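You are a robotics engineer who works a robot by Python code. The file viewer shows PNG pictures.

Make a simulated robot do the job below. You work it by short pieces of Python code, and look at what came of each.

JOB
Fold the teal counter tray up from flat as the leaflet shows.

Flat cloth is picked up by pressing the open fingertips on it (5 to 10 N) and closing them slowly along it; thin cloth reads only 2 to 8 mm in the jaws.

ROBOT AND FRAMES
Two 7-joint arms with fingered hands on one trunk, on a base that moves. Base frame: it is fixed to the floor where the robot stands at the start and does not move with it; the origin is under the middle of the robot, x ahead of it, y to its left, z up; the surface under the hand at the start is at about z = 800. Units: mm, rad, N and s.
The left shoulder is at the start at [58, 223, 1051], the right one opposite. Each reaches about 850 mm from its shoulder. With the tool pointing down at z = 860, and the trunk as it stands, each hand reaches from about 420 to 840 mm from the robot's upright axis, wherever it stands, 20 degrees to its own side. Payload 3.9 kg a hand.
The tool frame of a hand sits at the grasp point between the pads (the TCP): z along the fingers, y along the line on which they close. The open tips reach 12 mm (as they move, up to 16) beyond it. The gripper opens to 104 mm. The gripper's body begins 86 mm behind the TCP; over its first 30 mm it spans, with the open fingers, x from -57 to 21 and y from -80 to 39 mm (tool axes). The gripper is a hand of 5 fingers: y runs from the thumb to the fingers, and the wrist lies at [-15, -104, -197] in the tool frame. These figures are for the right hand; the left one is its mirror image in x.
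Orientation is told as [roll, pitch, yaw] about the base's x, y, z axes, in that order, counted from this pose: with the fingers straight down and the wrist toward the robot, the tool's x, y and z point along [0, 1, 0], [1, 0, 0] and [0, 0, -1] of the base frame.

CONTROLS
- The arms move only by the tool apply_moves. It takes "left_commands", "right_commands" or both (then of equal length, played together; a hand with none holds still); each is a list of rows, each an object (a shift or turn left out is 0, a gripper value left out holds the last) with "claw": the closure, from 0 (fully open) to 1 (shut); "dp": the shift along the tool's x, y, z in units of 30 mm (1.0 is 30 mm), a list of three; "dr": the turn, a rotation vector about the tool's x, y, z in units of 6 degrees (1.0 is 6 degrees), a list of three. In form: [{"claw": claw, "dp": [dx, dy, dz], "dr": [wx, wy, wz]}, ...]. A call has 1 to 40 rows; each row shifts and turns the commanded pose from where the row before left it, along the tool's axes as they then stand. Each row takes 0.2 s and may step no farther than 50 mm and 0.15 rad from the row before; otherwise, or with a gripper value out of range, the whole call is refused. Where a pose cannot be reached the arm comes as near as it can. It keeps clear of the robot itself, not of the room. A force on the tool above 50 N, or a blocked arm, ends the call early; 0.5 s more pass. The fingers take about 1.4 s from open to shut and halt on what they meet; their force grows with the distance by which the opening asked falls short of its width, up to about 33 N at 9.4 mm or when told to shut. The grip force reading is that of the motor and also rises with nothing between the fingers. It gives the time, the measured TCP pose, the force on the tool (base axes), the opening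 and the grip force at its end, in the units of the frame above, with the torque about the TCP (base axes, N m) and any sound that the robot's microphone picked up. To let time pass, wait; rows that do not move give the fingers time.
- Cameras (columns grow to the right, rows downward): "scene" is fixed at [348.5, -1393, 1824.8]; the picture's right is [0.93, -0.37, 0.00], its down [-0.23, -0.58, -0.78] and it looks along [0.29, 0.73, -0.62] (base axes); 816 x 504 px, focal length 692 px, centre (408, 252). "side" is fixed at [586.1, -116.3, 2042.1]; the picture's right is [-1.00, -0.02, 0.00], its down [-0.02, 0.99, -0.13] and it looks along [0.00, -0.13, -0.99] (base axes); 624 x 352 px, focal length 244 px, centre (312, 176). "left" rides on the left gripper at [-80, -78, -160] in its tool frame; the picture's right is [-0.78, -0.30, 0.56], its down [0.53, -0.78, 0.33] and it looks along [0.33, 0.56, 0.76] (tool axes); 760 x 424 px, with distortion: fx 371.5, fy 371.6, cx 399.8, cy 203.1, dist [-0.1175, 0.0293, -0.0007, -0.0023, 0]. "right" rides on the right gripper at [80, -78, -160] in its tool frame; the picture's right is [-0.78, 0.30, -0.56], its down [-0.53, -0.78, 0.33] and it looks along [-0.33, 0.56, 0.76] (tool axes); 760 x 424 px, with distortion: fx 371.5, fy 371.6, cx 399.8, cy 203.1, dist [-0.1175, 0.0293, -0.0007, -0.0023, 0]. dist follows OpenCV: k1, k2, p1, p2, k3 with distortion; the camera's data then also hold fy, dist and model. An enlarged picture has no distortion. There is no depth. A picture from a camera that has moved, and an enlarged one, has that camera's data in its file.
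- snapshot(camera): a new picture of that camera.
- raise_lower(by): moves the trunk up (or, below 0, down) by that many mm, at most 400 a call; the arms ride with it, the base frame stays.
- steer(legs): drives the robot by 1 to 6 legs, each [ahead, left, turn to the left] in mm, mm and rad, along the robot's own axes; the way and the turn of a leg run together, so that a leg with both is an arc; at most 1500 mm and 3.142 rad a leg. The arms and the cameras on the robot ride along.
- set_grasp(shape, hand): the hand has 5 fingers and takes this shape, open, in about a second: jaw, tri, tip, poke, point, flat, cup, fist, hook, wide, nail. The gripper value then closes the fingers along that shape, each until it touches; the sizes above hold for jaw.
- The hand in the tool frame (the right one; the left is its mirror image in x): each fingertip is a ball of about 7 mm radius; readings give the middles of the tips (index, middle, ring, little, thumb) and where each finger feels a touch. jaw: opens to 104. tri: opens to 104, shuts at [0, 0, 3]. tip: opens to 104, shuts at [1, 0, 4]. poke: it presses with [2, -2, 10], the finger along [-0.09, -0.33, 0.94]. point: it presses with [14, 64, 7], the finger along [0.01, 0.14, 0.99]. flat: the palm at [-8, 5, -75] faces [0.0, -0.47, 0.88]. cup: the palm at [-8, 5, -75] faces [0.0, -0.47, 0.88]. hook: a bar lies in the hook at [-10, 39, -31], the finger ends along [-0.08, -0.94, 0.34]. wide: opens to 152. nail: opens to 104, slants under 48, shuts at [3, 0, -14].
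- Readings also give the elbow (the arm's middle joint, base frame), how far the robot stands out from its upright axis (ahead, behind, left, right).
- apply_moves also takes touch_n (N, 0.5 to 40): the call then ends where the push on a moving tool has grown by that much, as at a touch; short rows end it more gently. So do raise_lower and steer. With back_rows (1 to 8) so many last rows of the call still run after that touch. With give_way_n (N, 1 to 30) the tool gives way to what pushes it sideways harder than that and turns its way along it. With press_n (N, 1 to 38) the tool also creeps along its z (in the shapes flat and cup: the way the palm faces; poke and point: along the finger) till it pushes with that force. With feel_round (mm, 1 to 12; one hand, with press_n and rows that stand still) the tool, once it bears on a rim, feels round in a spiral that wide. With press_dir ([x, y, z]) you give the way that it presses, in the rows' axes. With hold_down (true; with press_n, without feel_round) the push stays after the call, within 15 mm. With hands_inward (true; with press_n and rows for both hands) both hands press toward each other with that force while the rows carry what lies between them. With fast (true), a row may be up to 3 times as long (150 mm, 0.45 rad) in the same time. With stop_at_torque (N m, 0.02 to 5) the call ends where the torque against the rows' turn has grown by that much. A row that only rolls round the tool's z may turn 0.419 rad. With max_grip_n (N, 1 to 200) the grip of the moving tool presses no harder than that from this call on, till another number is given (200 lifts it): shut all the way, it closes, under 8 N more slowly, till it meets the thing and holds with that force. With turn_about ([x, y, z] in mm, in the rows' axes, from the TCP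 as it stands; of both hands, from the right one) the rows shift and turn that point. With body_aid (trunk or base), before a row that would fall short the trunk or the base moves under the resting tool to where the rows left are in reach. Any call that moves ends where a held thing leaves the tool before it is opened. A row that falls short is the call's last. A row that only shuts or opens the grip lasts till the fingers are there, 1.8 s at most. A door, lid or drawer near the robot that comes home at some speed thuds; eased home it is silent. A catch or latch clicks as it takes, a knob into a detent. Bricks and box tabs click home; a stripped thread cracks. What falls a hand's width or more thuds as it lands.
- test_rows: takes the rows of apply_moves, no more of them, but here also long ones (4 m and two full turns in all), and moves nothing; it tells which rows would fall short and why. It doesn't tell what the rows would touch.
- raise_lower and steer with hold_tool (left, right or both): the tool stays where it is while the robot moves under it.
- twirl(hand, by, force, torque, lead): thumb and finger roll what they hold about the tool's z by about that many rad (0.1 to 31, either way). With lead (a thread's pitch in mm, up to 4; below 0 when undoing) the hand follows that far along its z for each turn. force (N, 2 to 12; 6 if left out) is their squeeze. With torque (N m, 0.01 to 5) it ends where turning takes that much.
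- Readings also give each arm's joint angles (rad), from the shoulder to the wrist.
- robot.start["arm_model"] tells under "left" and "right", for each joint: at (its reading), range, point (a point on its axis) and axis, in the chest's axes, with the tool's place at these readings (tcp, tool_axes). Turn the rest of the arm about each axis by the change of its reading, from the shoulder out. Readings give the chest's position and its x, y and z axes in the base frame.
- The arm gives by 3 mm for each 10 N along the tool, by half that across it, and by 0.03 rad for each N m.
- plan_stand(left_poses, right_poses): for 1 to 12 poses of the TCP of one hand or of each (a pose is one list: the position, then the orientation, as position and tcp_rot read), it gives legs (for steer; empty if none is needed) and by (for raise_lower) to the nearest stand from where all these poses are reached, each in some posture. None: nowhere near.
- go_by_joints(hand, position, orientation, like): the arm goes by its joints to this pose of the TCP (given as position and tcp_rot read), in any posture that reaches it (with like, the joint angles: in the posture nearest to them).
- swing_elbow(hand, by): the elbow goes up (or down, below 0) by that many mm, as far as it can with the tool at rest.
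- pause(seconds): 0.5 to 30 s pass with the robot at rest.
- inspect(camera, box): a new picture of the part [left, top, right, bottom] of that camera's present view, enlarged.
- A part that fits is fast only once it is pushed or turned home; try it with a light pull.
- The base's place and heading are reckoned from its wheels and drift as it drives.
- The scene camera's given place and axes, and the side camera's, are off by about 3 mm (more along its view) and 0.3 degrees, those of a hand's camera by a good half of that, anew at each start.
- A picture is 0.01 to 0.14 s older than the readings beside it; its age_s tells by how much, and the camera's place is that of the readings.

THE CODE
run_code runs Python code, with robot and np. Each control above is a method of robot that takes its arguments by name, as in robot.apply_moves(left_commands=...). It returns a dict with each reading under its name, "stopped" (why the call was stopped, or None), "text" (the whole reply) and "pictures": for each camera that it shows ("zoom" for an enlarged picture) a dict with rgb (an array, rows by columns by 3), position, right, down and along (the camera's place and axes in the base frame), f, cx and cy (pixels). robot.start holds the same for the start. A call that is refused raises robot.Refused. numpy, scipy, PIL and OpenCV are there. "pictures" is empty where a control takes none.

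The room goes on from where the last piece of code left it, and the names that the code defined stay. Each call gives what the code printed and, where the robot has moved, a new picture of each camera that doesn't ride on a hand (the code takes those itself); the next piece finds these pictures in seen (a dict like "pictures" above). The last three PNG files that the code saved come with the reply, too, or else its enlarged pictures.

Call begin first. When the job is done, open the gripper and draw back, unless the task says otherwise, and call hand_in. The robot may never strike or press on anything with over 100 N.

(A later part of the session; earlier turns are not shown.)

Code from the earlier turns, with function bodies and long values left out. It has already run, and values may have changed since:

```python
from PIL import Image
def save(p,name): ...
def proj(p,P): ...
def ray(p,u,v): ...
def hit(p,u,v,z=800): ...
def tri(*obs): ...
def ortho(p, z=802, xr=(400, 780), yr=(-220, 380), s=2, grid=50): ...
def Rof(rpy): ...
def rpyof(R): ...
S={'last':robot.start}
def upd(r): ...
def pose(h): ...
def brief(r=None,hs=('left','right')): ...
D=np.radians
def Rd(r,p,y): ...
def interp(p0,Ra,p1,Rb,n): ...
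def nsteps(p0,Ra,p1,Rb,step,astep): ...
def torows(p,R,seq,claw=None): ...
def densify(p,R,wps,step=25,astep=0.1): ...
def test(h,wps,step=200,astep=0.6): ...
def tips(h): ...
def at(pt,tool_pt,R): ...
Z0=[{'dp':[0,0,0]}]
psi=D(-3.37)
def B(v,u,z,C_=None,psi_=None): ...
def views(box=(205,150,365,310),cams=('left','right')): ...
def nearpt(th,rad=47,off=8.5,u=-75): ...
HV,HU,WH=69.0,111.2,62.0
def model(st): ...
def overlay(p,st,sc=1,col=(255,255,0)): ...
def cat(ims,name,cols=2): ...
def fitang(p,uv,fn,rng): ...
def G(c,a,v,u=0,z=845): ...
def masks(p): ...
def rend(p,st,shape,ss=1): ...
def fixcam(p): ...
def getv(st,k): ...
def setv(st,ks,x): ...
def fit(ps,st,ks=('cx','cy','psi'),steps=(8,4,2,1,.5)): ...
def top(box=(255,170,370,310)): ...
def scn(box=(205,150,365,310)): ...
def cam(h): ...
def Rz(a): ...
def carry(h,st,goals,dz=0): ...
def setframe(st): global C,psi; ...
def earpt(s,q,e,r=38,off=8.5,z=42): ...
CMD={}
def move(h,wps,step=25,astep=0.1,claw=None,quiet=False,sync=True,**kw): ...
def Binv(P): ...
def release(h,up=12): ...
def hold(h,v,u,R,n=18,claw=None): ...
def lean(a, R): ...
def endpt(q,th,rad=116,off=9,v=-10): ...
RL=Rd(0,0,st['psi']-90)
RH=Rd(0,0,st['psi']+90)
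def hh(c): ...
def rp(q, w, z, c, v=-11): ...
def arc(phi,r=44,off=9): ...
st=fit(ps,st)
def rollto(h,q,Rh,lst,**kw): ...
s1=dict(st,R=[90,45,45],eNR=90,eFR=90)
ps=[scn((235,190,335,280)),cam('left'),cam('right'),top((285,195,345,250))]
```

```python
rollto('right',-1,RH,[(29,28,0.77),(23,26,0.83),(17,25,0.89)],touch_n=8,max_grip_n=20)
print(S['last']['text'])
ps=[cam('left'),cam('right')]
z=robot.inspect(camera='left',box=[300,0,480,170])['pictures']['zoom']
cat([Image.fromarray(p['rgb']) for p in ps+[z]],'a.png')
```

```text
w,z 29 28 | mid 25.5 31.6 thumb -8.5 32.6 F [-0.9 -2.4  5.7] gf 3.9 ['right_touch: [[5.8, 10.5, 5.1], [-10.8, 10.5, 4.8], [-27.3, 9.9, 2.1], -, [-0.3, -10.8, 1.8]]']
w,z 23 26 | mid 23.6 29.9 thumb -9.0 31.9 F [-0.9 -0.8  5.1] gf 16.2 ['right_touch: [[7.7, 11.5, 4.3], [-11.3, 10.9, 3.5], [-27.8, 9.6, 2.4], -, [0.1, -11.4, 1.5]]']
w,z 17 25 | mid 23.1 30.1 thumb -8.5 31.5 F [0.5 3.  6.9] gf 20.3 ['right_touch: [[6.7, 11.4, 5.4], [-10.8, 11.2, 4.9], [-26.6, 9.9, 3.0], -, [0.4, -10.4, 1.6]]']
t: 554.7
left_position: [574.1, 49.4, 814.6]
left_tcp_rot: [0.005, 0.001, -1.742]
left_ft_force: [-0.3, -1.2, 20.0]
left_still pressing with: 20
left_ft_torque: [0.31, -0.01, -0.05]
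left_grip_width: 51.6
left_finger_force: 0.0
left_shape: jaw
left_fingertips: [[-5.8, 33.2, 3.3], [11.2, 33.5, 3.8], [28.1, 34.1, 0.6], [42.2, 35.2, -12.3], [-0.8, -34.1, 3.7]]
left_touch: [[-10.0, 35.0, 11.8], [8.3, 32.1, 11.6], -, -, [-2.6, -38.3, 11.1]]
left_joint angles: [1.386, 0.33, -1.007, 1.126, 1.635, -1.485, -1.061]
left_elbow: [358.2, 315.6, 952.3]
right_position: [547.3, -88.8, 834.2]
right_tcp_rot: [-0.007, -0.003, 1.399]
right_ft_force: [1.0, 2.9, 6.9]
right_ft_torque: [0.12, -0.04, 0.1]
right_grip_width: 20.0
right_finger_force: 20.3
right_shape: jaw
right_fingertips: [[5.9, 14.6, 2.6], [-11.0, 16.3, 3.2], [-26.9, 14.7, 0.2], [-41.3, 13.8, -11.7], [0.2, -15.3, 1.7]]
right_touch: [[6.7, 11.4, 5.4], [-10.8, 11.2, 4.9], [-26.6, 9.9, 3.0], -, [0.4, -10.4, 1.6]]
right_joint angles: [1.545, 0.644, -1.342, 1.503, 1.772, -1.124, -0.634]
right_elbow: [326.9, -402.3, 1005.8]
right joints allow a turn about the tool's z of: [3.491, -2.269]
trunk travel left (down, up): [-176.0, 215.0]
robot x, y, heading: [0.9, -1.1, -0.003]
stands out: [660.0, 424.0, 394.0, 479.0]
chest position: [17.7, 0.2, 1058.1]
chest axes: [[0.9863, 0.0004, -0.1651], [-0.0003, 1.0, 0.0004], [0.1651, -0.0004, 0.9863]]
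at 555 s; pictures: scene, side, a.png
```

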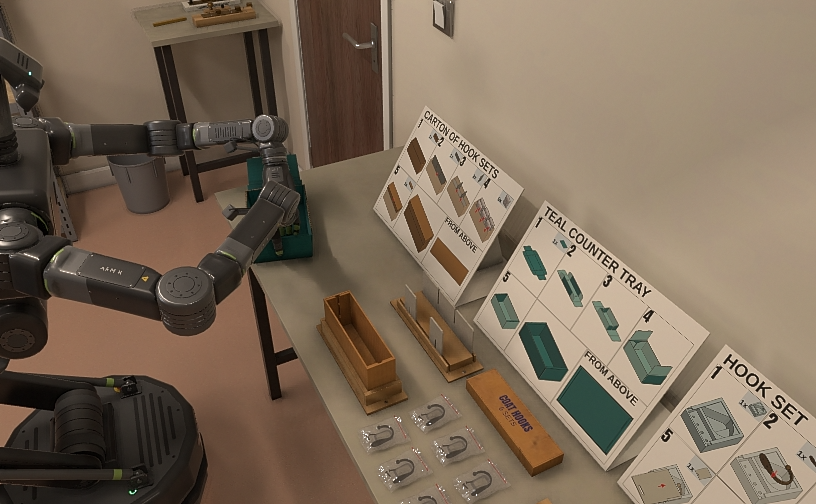

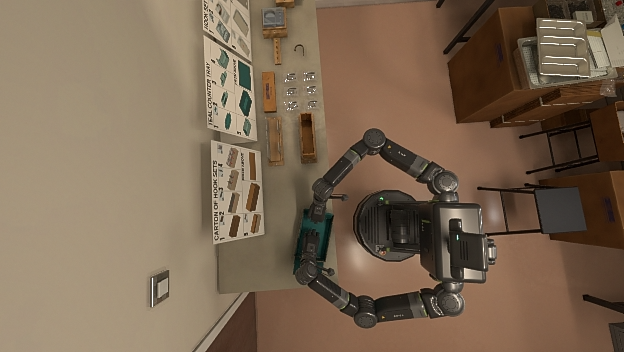

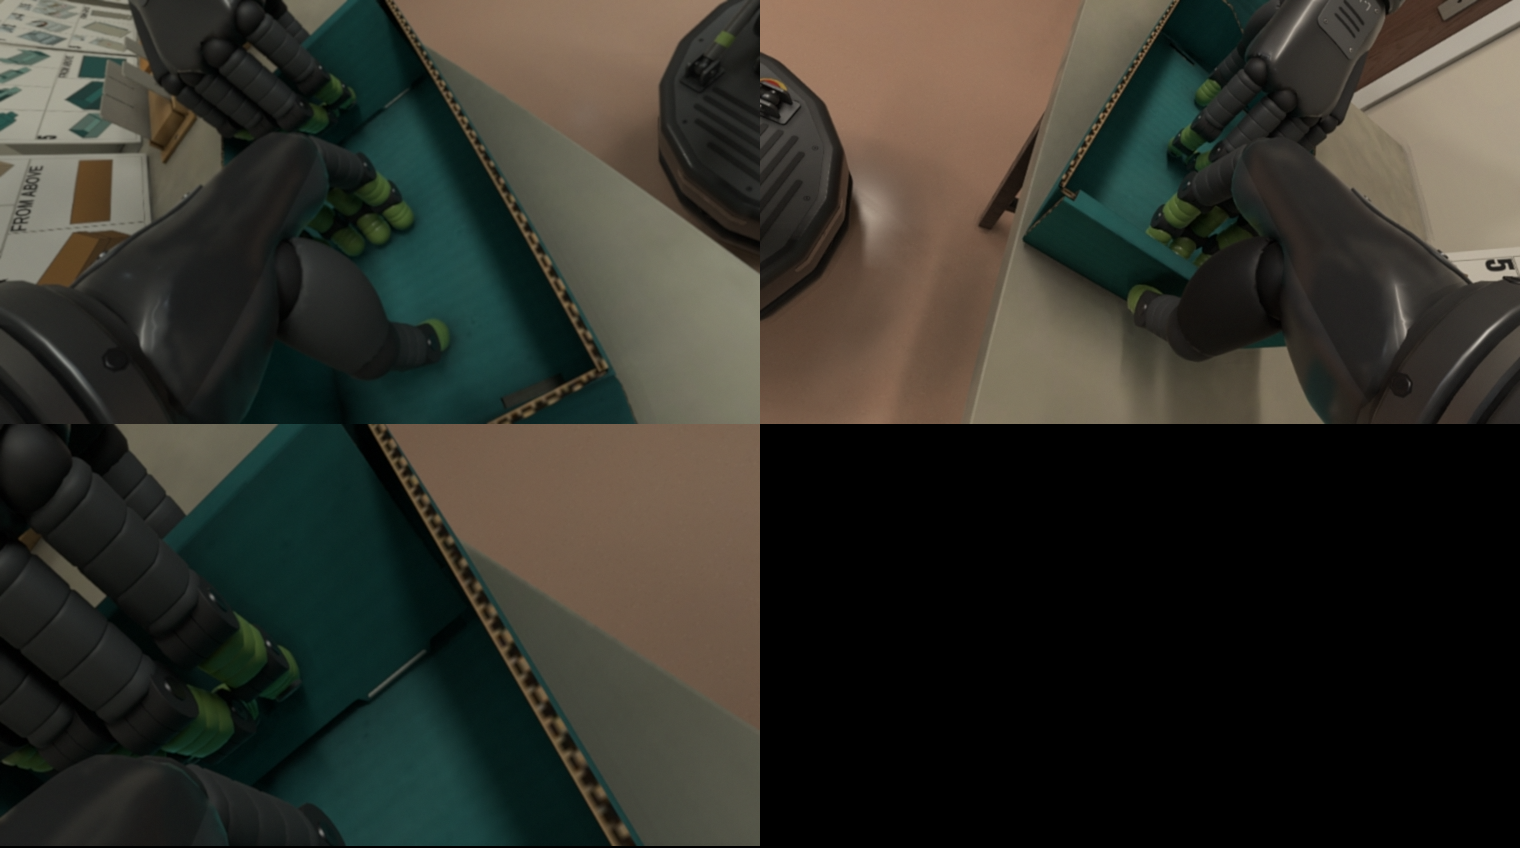

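```python
def stat(h='right',q=-1):
    r=S['last']; T=Binv(tips(h))
    print('mid',round(HU-q*T[1,1],1),T[1,2],'thumb',round(HU-q*T[4,1],1),T[4,2],'F',(Rz(-np.degrees(psi))@r[h+'_ft_force']).round(1),'gf',r[h+'_finger_force'],'w',r[h+'_grip_width'],[l for l in r['text'].split('\n') if any(k in l.lower() for k in ('click','sound','heard','crack'))],r['stopped'])
def nudge(h,dv,du,dz,n=2,claw=None,**kw):
    p,R=CMD[h] if CMD.get(h) is not None else pose(h)
    d=Rz(np.degrees(psi))@np.array([dv,du,dz],float)
    rows=torows(p,R,interp(p,R,p+d,R,n),claw)+Z0*2
    r=upd(robot.apply_moves(**{h+'_commands':rows},**kw)); CMD[h]=None if r['stopped'] else (p+d,R); return r
for i in range(3):
    nudge('right',0,0.5 if i==0 else 0,2.5); stat()
    if S['last']['right_grip_width']<13: break
z=robot.inspect(camera='left',box=[300,0,480,170])['pictures']['zoom']
z2=robot.inspect(camera='right',box=[230,150,430,330])['pictures']['zoom']
cat([Image.fromarray(p['rgb']) for p in [z,z2]],'a.png')
```

```text
mid 23.8 30.0 thumb -7.8 31.4 F [2.2 1.9 3.4] gf 19.7 w 19.6 [] None
mid 23.4 30.2 thumb -6.6 31.9 F [2.  3.  0.2] gf 19.9 w 19.3 [] None
mid 22.3 30.7 thumb -7.8 31.7 F [ 1.2  1.4 -0.1] gf 18.8 w 16.2 [] None
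at 558 s; pictures: scene, side, a.png
```

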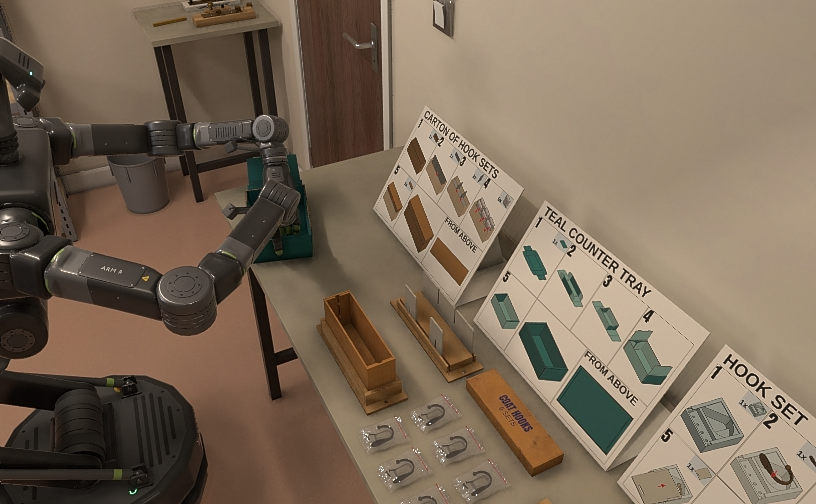

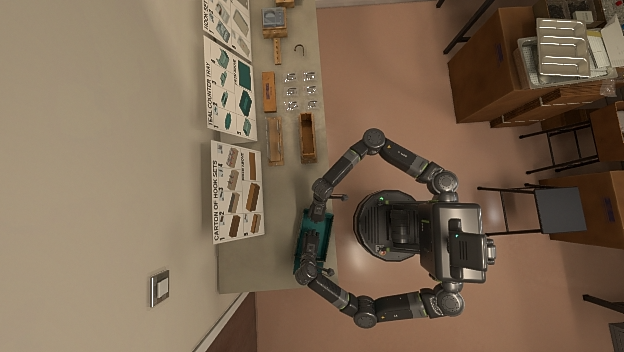

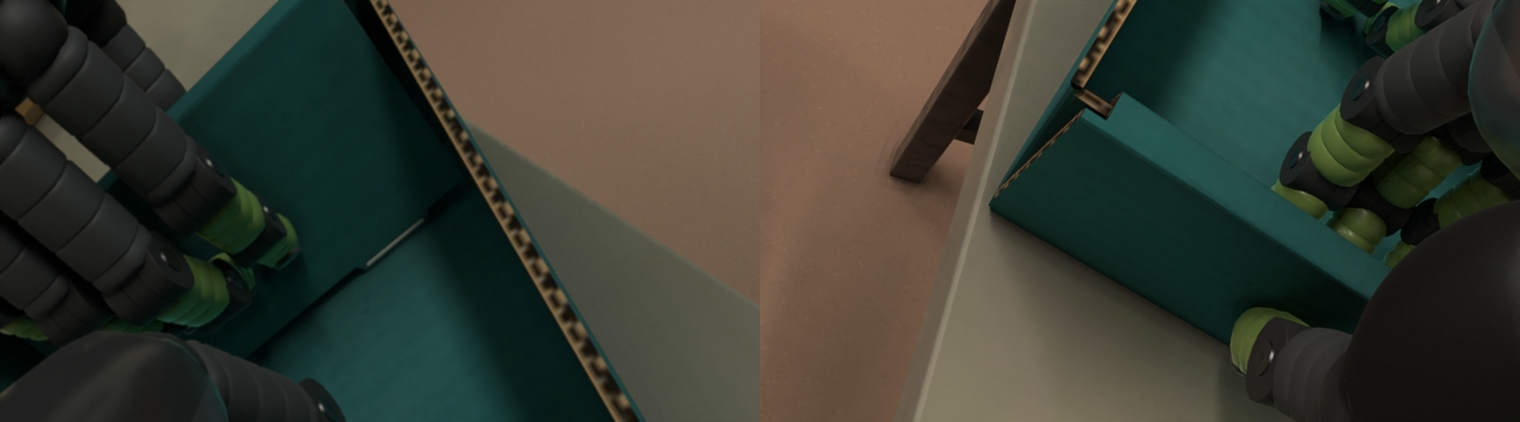

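```python
for i in range(3):
    nudge('right',0,-0.7,2.0,claw=1.0,max_grip_n=24); stat()
    if S['last']['right_grip_width']<11 or S['last']['right_ft_force'][2]<-4: break
print([l for l in S['last']['text'].split('\n') if not l.startswith(('left_','right_'))])
z=robot.inspect(camera='left',box=[300,0,480,170])['pictures']['zoom']
z2=robot.inspect(camera='right',box=[230,150,430,330])['pictures']['zoom']
cat([Image.fromarray(p['rgb']) for p in [z,z2]],'a.png')
```

```text
mid 12.7 30.9 thumb -6.3 32.9 F [ 0.2 -2.4 -1.2] gf 24.3 w 7.8 [] None
['t: 559.3', "right joints allow a turn about the tool's z of: [3.84, -2.269]", 'trunk travel left (down, up): [-176.0, 215.0]', 'robot x, y, heading: [0.9, -1.2, -0.003]', 'stands out: [662.0, 424.0, 394.0, 481.0]', 'chest position: [19.6, -2.0, 1057.7]', 'chest axes: [[0.9861, 0.0, -0.1664], [0.0002, 1.0, 0.0011], [0.1664, -0.0012, 0.9861]]']
at 559 s; pictures: scene, side, a.png
```

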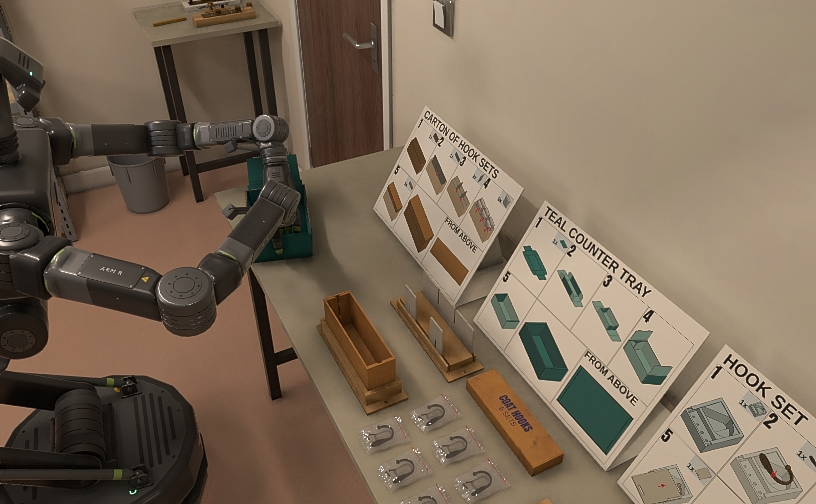

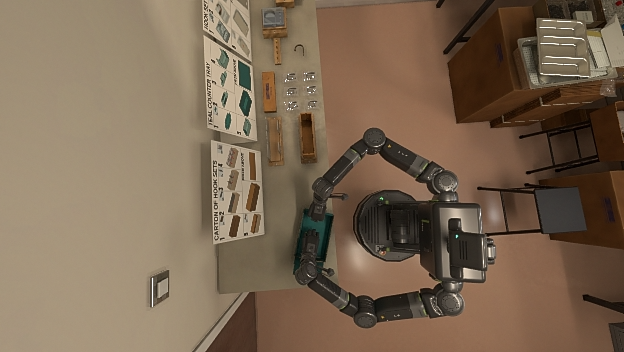

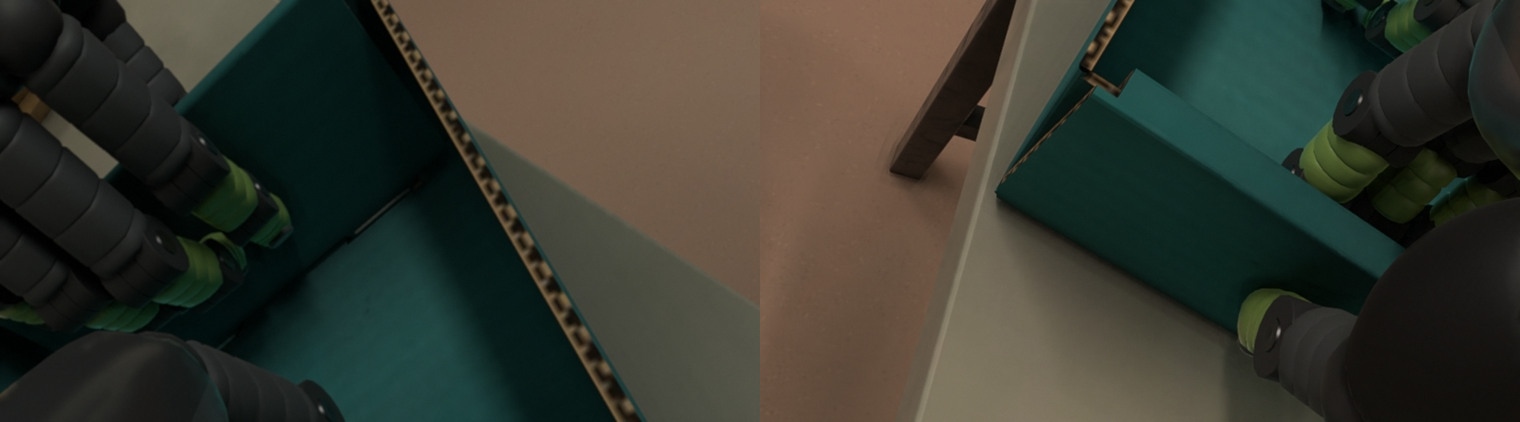

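```python
for i in range(4):
    nudge('right',0,-0.5 if i<2 else 0,-2.5); stat()
    if S['last']['right_ft_force'][2]>7: break
print([l for l in S['last']['text'].split('\n') if not l.startswith(('left_','right_'))])
z=robot.inspect(camera='left',box=[340,50,460,140])['pictures']['zoom']
z2=robot.inspect(camera='right',box=[230,150,430,330])['pictures']['zoom']
def bright(p,g=0.6): return Image.fromarray((255*(p['rgb']/255.)**g).astype(np.uint8))
cat([bright(z),bright(z2,0.8)],'a.png')
```

```text
mid 12.7 28.8 thumb -6.9 30.3 F [-0.5 -3.2 -0.3] gf 24.0 w 7.1 [] None
mid 12.3 30.6 thumb -7.0 30.0 F [ 0.1 -2.1 -0.8] gf 24.3 w 7.2 [] None
mid 12.5 30.2 thumb -6.5 31.4 F [-2.  -2.9  3.1] gf 24.0 w 7.1 [] None
mid 13.1 30.4 thumb -6.2 31.2 F [-1.  -4.9  5.6] gf 23.6 w 7.1 [] None
['t: 563.9', "right joints allow a turn about the tool's z of: [3.491, -2.269]", 'trunk travel left (down, up): [-176.0, 215.0]', 'robot x, y, heading: [0.9, -1.1, -0.003]', 'stands out: [660.0, 424.0, 393.0, 481.0]', 'chest position: [18.1, -2.0, 1058.4]', 'chest axes: [[0.9863, 0.0002, -0.1647], [0.0, 1.0, 0.0012], [0.1647, -0.0012, 0.9863]]']
at 564 s; pictures: scene, side, a.png
```

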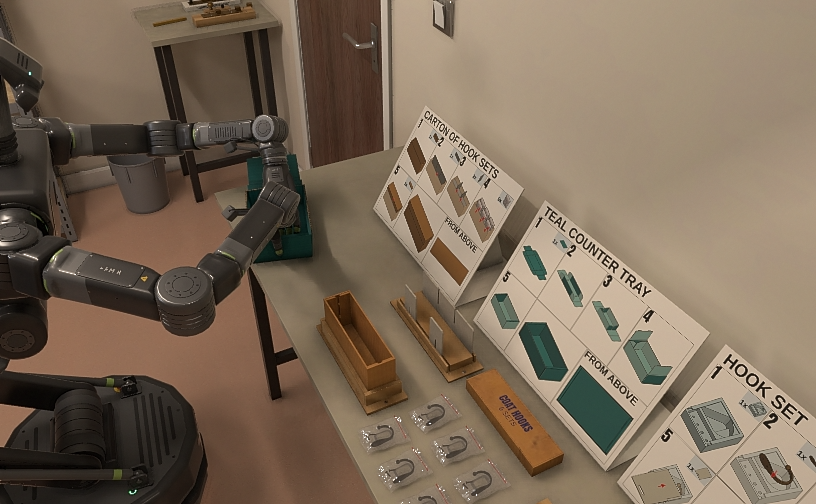

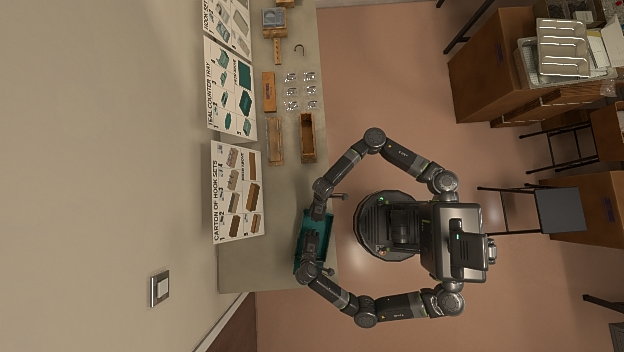

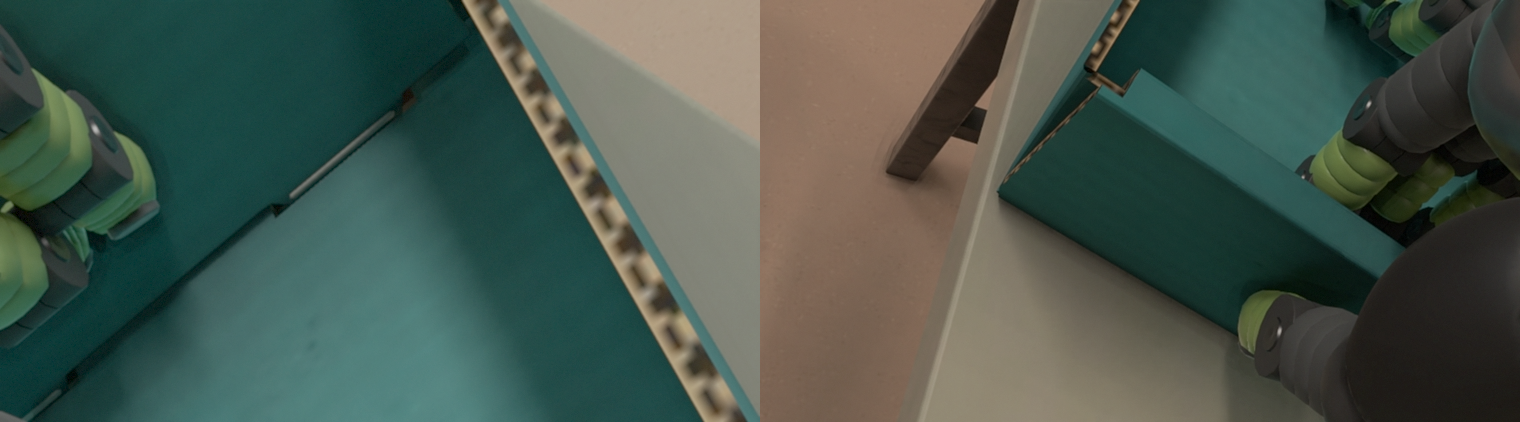

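```python
nudge('right',0,-2,0,claw=0.9); stat()
nudge('right',0,0,0,claw=0.7); stat()
upd(robot.pause(seconds=1))
print([l for l in S['last']['text'].split('\n') if not l.startswith(('left_','right_')) or 'touch' in l])
z=robot.inspect(camera='left',box=[340,50,460,140])['pictures']['zoom']
z2=robot.inspect(camera='right',box=[230,150,430,330])['pictures']['zoom']
cat([bright(z),bright(z2,0.8)],'a.png')
```

```text
mid 14.2 24.9 thumb -10.0 26.2 F [0.4 2.  1.4] gf 0.1 w 10.7 ['heard: click, click'] None
mid 25.2 25.3 thumb -21.8 26.6 F [-0.2  0.8 -0.2] gf 0.1 w 29.9 [] None
['t: 568.2', 'left_touch: [[-11.3, 34.9, 12.5], [8.4, 32.1, 11.7], -, -, [-4.7, -37.2, 13.0]]', 'trunk travel left (down, up): [-176.0, 215.0]', 'robot x, y, heading: [0.9, -1.1, -0.003]', 'stands out: [661.0, 424.0, 394.0, 482.0]', 'chest position: [18.1, -0.1, 1057.8]', 'chest axes: [[0.9862, 0.0001, -0.1656], [0.0, 1.0, 0.0007], [0.1656, -0.0007, 0.9862]]']
at 568 s; pictures: scene, side, a.png
```

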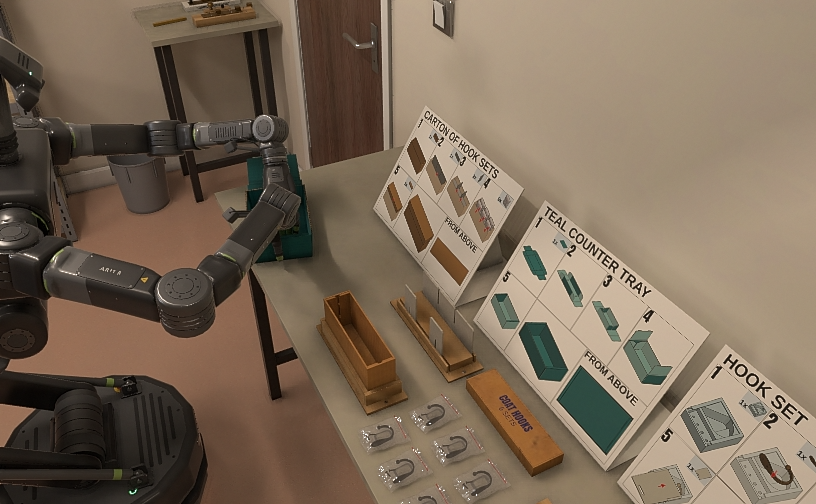

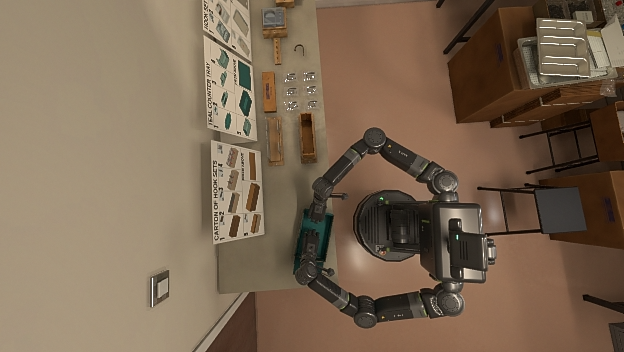

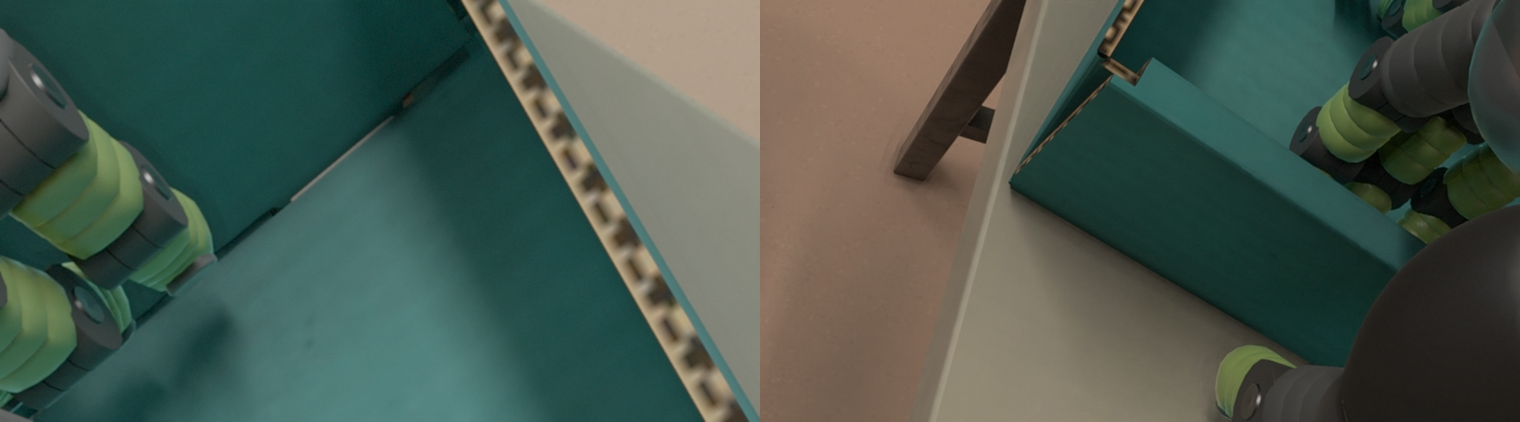

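```python
p,R=pose('right')
move('right',[(p+[0,0,70],R)],step=10,quiet=True)
move('right',[(B(-10,-190,150),RH)],quiet=True)
release('left')
move('left',[(B(-10,30,165),RL),(rp(1,-100,175,0.1),RL)],quiet=True)
r=upd(robot.apply_moves(left_commands=[{'claw':0.1}]))
st=dict(st,R=[88,90,90],eNR=90,eFR=90)
ps=[top((285,195,345,285)),scn((235,150,335,280))]
st=fit(ps,st); setframe(st)
RL=Rd(0,0,st['psi']-90); RH=Rd(0,0,st['psi']+90)
print(test('left',[(rp(1,-100,100,0.1),RL),(rp(1,-10,110,0.1),RL),(rp(1,50,70,0.6),RL),(rp(1,15,22,0.95),RL)]).split('\n')[0])
cat([Image.fromarray(ps[0]['rgb']).crop((170,0,450,352)).resize((560,704),Image.BICUBIC),overlay(cam('left'),st)],'a.png')
```

```text
fit {'cx': 575.0, 'cy': 12.0, 'psi': -10.2} 0.046
every row is in reach
at 579 s; pictures: scene, side, a.png
```

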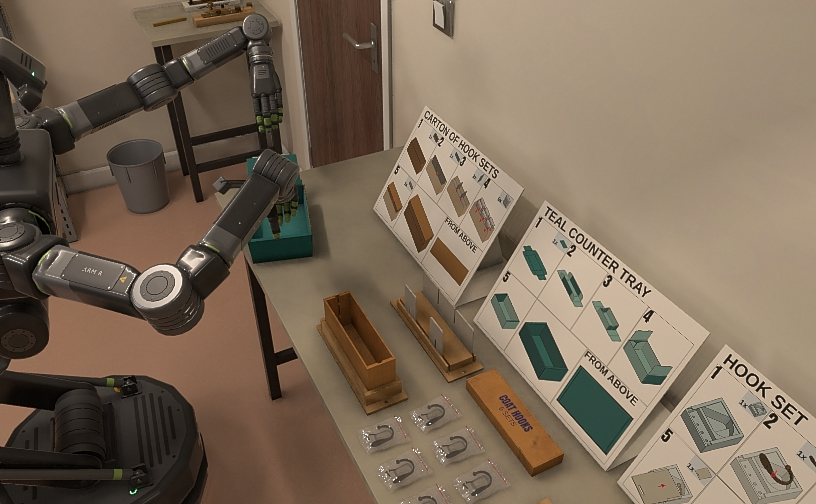

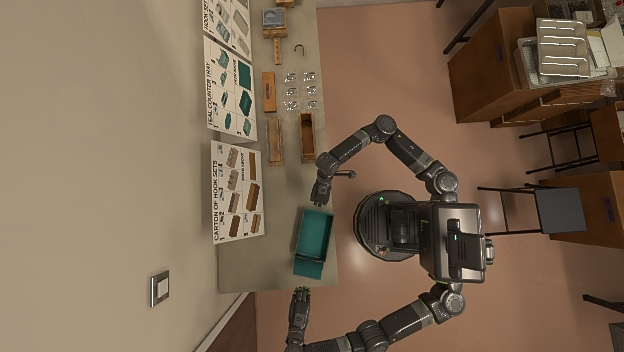

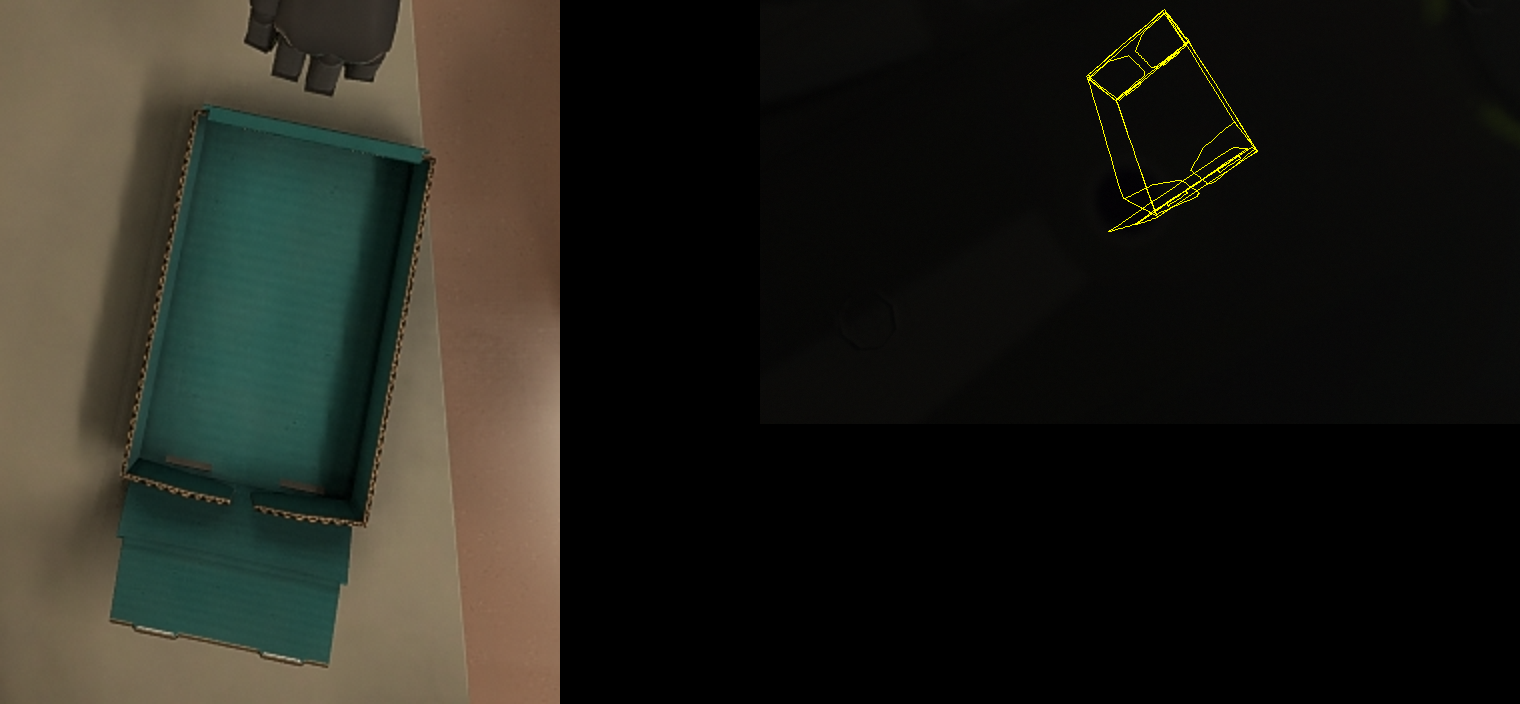

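```python
brief(); print(S['last']['left_joint angles'])
move('left',[(rp(1,-100,100,0.1),RL)],step=12,claw=0.1)
print(S['last']['left_joint angles'])
move('right',[(B(-10,-35,140),RH)],claw=0.5,quiet=True)
move('right',[(B(-10,-35,30),RH)],step=12,quiet=True)
hold('right',-10,-35,RH,n=20)
ps=[top((280,185,345,295)),scn((215,145,345,300))]
st=fit(ps,st); setframe(st)
r=move('left',[(rp(1,-60,100,0.1),RL),(rp(1,-30,108,0.1),RL),(rp(1,-12,110,0.1),RL)],step=4,touch_n=6)
if not r['stopped']:
    rollto('left',1,RL,[(3,108,0.1),(17,104,0.1),(30,96,0.2),(41,85,0.3),(47,73,0.4)],touch_n=7,max_grip_n=20)
ps=[cam('left'),cam('right'),top((285,225,345,285))]
cat([Image.fromarray(p['rgb']) for p in ps],'a.png')
```

```text
left p [610.6, 274.4, 980.4] rot [ -0.2  -0.1 -99.7] F [-0.1, -0.9, -1.0] w 96.0 gf 0.0
right p [535.3, -172.2, 950.9] rot [ 0.1  0.1 80. ] F [-0.7, -0.2, 1.0] w 29.9 gf 0.1
[1.784, 0.475, -0.911, 0.572, 1.696, -1.977, -1.459]
left p [611.7, 277.3, 904.2] rot [ 1.000e-01 -2.000e-01 -1.002e+02] F [0.7, -0.3, -0.1] w 96.0 gf 0.1
   err [ 0.5  2.1 -0.8] 0.2
[1.621, 0.536, -0.932, 0.7, 1.723, -1.861, -1.496]
right p [559.0, -18.2, 814.6] rot [-0.3 -0.1 79.7] F [-2.5, -0.6, 19.8] w 52.9 gf 0.1
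  > right_touch: [[10.5, 34.8, 12.3], [-6.7, 33.5, 11.8], -, -, [4.2, -39.3, 12.5]]
   in tray frame [-10.4 -32.6  13.6]
fit {'cx': 575.0, 'cy': 12.5, 'psi': -10.2} 0.0348
left p [597.8, 190.1, 916.6] rot [   0.2   -0.2 -100.2] F [-0.2, 0.5, 0.5] w 96.4 gf 0.2
  > left_touch: [-, [10.6, 70.1, -10.4], -, -, -]
  > right_touch: [[10.2, 35.2, 11.8], -, -, -, [2.7, -36.0, 11.5]]
   err [2.2 1.1 1.6] 0.2
w,z 3 108 | mid -0.3 108.6 thumb -108.3 109.5 F [ 0.2  1.5 -0.3] gf 0.0 ['left_touch: [-, [10.8, 69.0, -8.9], -, -, -]']
w,z 17 104 | mid 13.8 104.4 thumb -94.2 105.1 F [-0.2  1.6  1.6] gf 0.0 ['left_touch: [-, [8.1, 59.9, 5.4], -, -, -]']
w,z 30 96 | mid 29.4 97.3 thumb -69.6 97.7 F [0.1 2.9 2.1] gf 0.0 ['left_touch: [[-9.4, 54.3, 8.7], -, -, -, -]']
w,z 41 85 | mid 40.1 86.4 thumb -48.3 88.7 F [1.1 0.5 1.8] gf 0.1 ['left_touch: [[-11.0, 50.2, 10.8], [6.3, 44.8, 12.0], -, -, -]']
w,z 47 73 | mid 45.1 74.3 thumb -31.3 75.8 F [-0.5  0.9  2.3] gf 0.1 ['left_touch: [-, [8.4, 36.9, 11.8], -, -, -]']
at 606 s; pictures: scene, side, a.png
```

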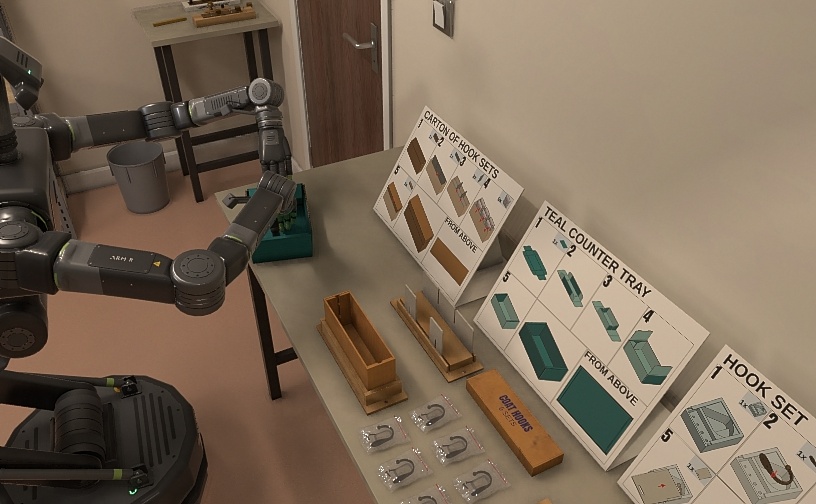

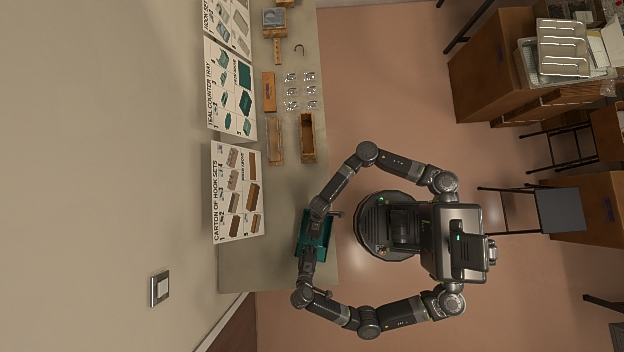

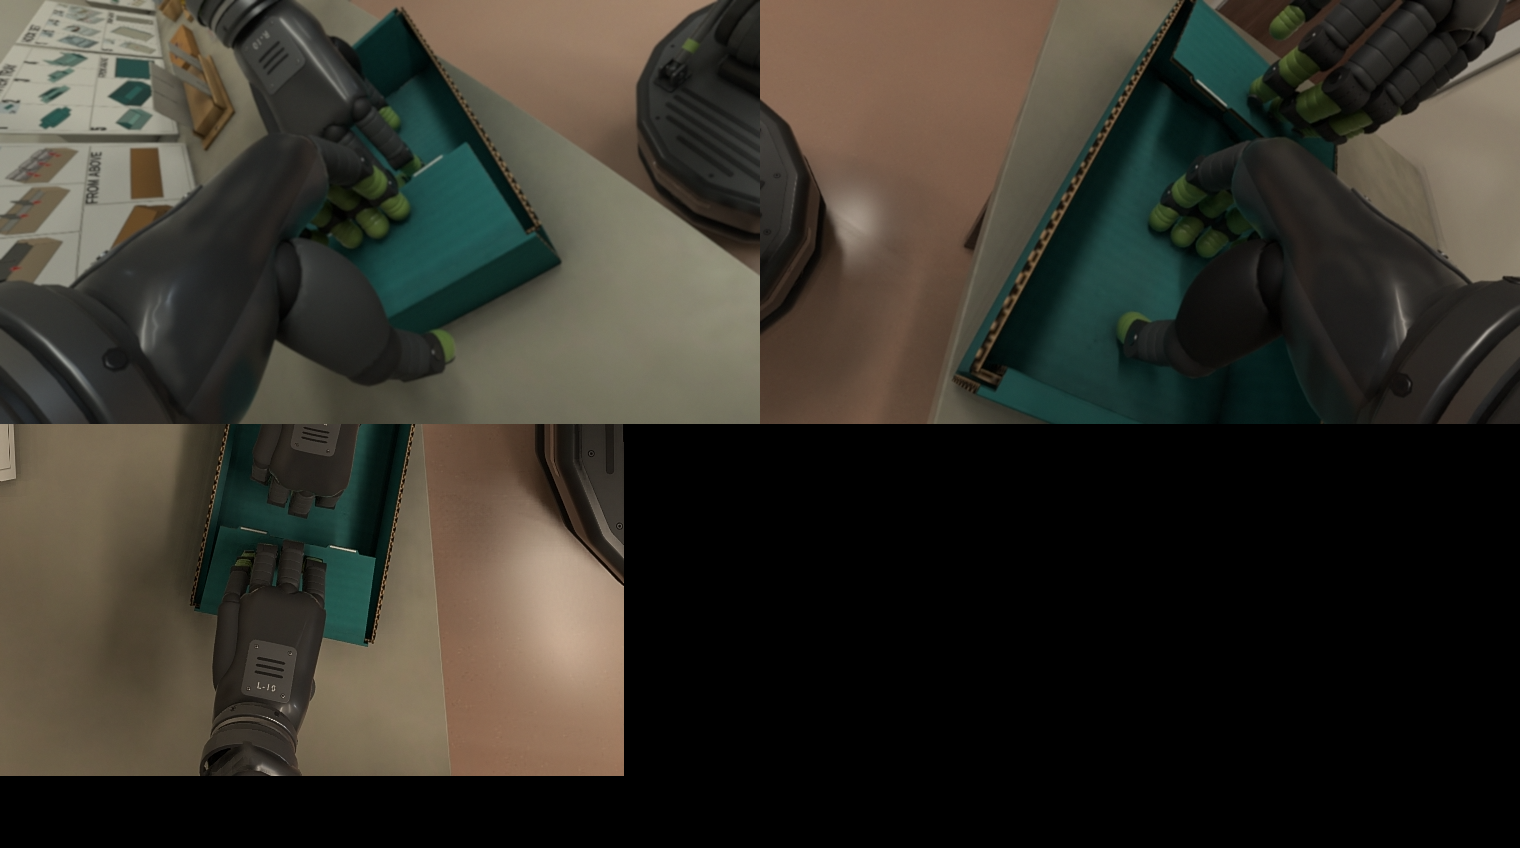

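```python
rollto('left',1,RL,[(50,64,0.55),(49,53,0.58),(45,43,0.62),(38,33,0.69),(30,28,0.77),(24,29,0.83)],touch_n=8,max_grip_n=20)
z=robot.inspect(camera='right',box=[340,0,520,170])['pictures']['zoom']
z2=robot.inspect(camera='left',box=[370,150,570,330])['pictures']['zoom']
cat([bright(z),bright(z2,0.8)],'a.png')
```

```text
w,z 50 64 | mid 47.9 66.8 thumb -14.6 68.7 F [-0.5 -1.1  4. ] gf 0.1 ['left_touch: [-, [12.2, 29.0, 10.4], -, -, [0.7, -30.2, 7.5]]']
w,z 49 53 | mid 43.2 56.1 thumb -11.7 57.1 F [0.3 1.9 2.8] gf 2.3 ['left_touch: [-, [12.0, 25.1, 11.9], -, -, [0.2, -22.4, 3.7]]']
w,z 45 43 | mid 45.6 45.0 thumb -10.7 45.9 F [0.4 0.8 2.3] gf 0.1 ['left_touch: [-, [12.1, 26.0, 12.0], -, -, [-0.2, -21.0, 2.8]]']
w,z 38 33 | mid 34.2 34.0 thumb -10.0 36.5 F [-0.3  1.9  4.4] gf 10.4 ['left_touch: [[-6.2, 18.2, 7.4], [13.7, 20.2, 9.3], [28.2, 14.6, 2.9], -, [-0.1, -16.3, 2.3]]']
w,z 30 28 | mid 23.9 31.9 thumb -10.0 32.5 F [-0.   5.3  7.6] gf 5.2 ['left_touch: [[-5.3, 10.3, 3.6], [11.5, 11.5, 4.7], -, -, [0.7, -10.3, 1.8]]']
w,z 24 29 | mid 21.6 30.8 thumb -9.2 31.5 F [0.7 2.4 3.9] gf 18.2 ['left_touch: [[-5.8, 10.5, 5.1], [10.7, 10.9, 3.6], [28.4, 10.0, 2.0], -, [-0.3, -11.1, 1.5]]']
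at 613 s; pictures: scene, side, a.png
```

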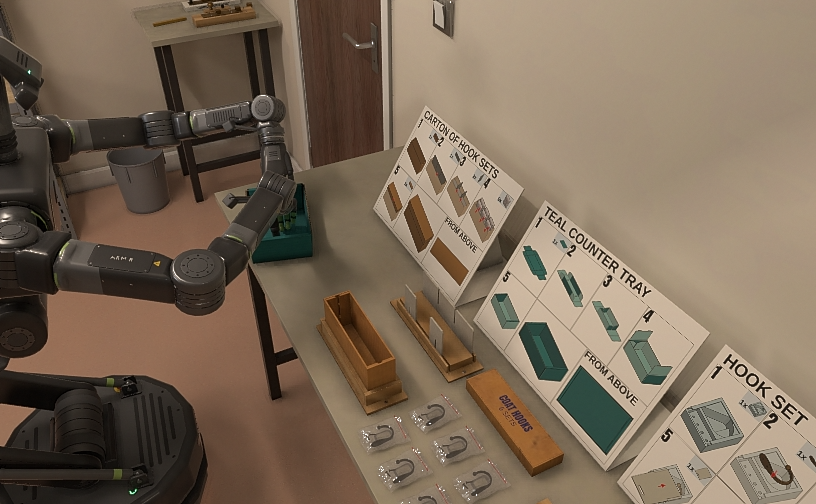

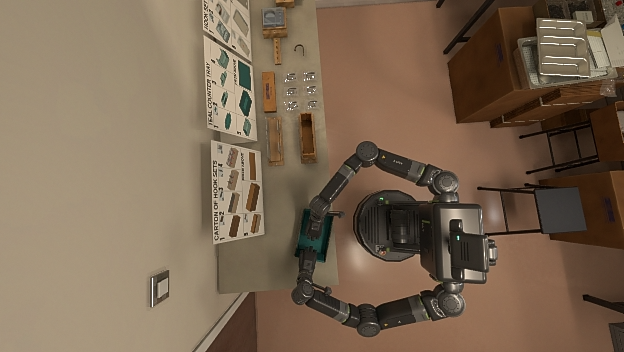

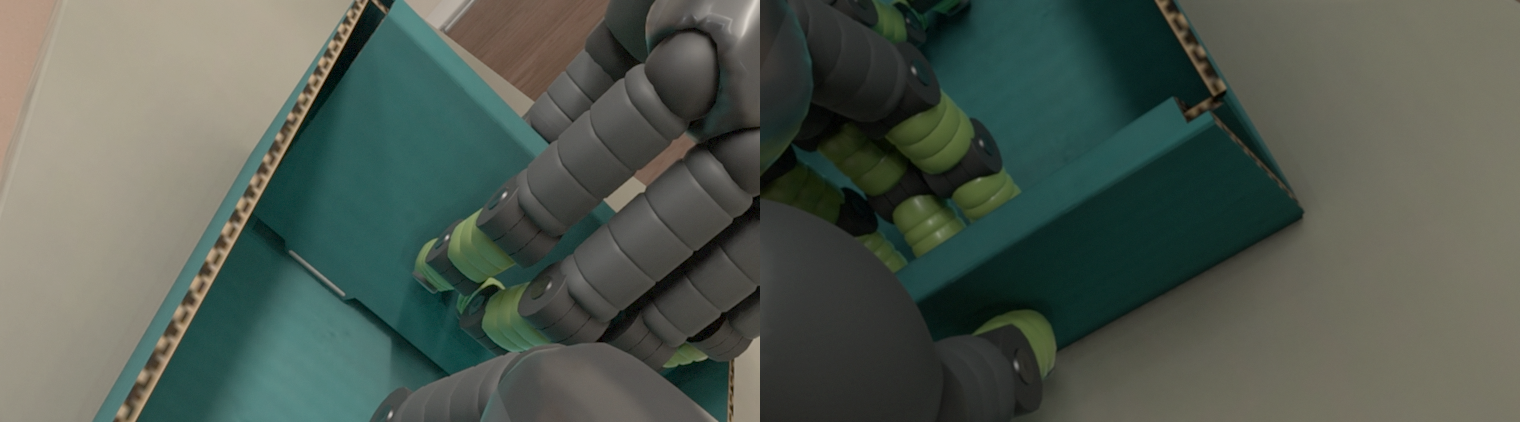

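```python
nudge('left',0,1.5,3.0); stat('left',1)
for i in range(4):
    nudge('left',0,1.2,2.0,claw=1.0,max_grip_n=24); stat('left',1)
    if S['last']['left_grip_width']<11 or S['last']['left_ft_force'][2]<-4: break
z=robot.inspect(camera='right',box=[360,40,490,150])['pictures']['zoom']
z2=robot.inspect(camera='left',box=[370,150,570,330])['pictures']['zoom']
cat([bright(z),bright(z2,0.8)],'a.png')
```

```text
mid 21.6 31.9 thumb -10.3 32.8 F [-0.7  0.9 -0.1] gf 11.5 w 20.3 [] None
mid 20.0 33.8 thumb -9.5 35.3 F [ 0.3  0.2 -0.1] gf 24.2 w 14.9 [] None
mid 18.9 37.1 thumb -10.0 37.6 F [ 0.7 -1.2 -2.3] gf 23.3 w 14.8 [] None
mid 16.7 38.8 thumb -10.0 39.1 F [ 2.1 -2.8 -1.7] gf 24.5 w 13.3 [] None
mid 16.7 39.5 thumb -7.9 41.4 F [-0.2 -3.7 -3.4] gf 24.0 w 12.5 [] None
at 619 s; pictures: scene, side, a.png
```

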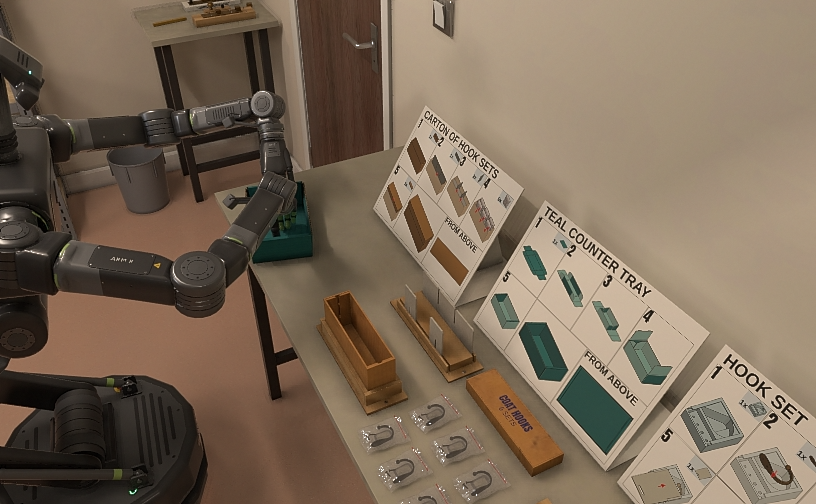

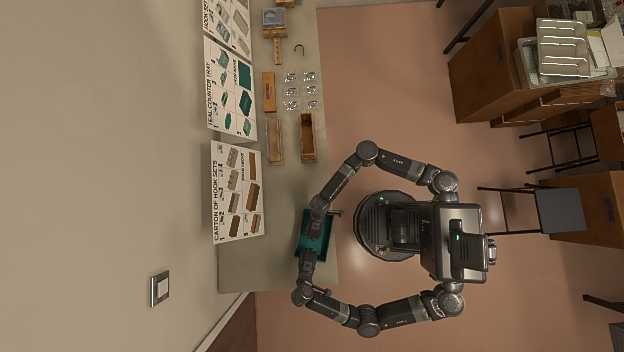

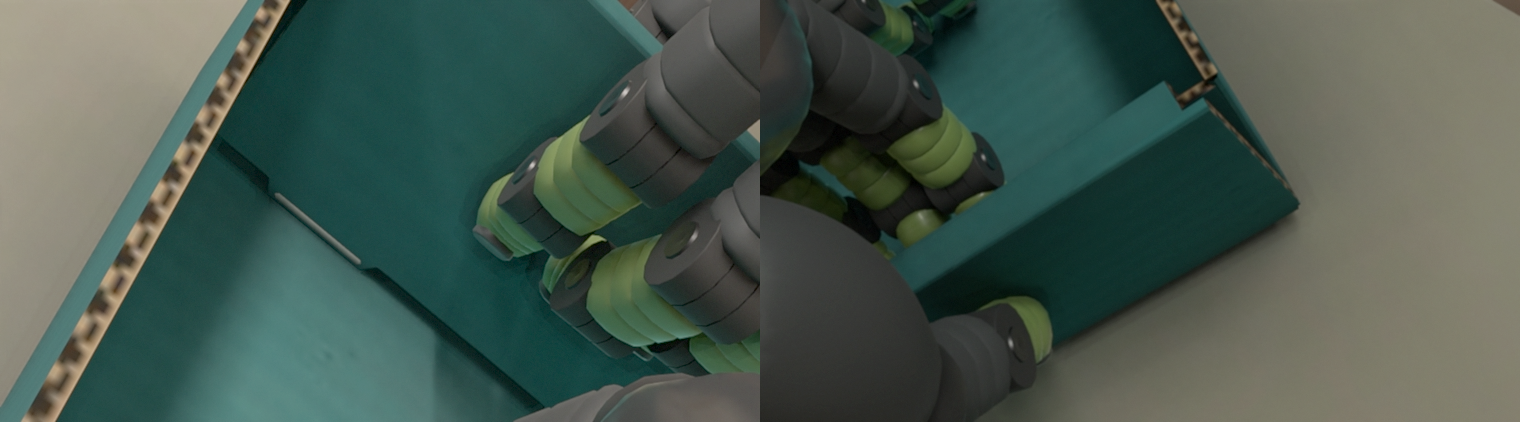

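```python
nudge('left',0,-2,-3,claw=0.8); stat('left',1)
move('left',[(rp(1,29,19,0.76),RL,0.76)],step=3,sync=False,quiet=True); stat('left',1)
nudge('left',0,3,3,n=3,claw=0.87,max_grip_n=24); stat('left',1)
for i in range(3):
    nudge('left',0,1.5,1.5,claw=1.0,max_grip_n=24); stat('left',1)
    if S['last']['left_grip_width']<10 or S['last']['left_ft_force'][2]<-3: break
z=robot.inspect(camera='right',box=[360,40,490,150])['pictures']['zoom']
z2=robot.inspect(camera='left',box=[370,150,570,330])['pictures']['zoom']
cat([bright(z),bright(z2,0.8)],'a.png')
```

```text
mid 20.0 37.6 thumb -14.9 38.8 F [-0.2  0.6 -0.4] gf 0.0 w 20.3 ['heard: click, click, click, click'] None
mid 28.1 19.7 thumb -11.4 20.9 F [0.9 0.8 0.4] gf 0.0 w 24.6 [] None
mid 17.7 22.7 thumb -6.3 23.2 F [-0.5  3.3  0. ] gf 3.5 w 12.2 [] None
mid 13.0 25.4 thumb -5.8 27.0 F [0.4 4.  0.4] gf 24.0 w 11.9 [] stopped in row 2 (left hand): the held thing left the tool; the commanded pose is now the measured one
mid 14.9 25.9 thumb -6.1 27.4 F [ 1.4  2.3 -3.1] gf 24.0 w 10.1 [] None
at 629 s; pictures: scene, side, a.png
```

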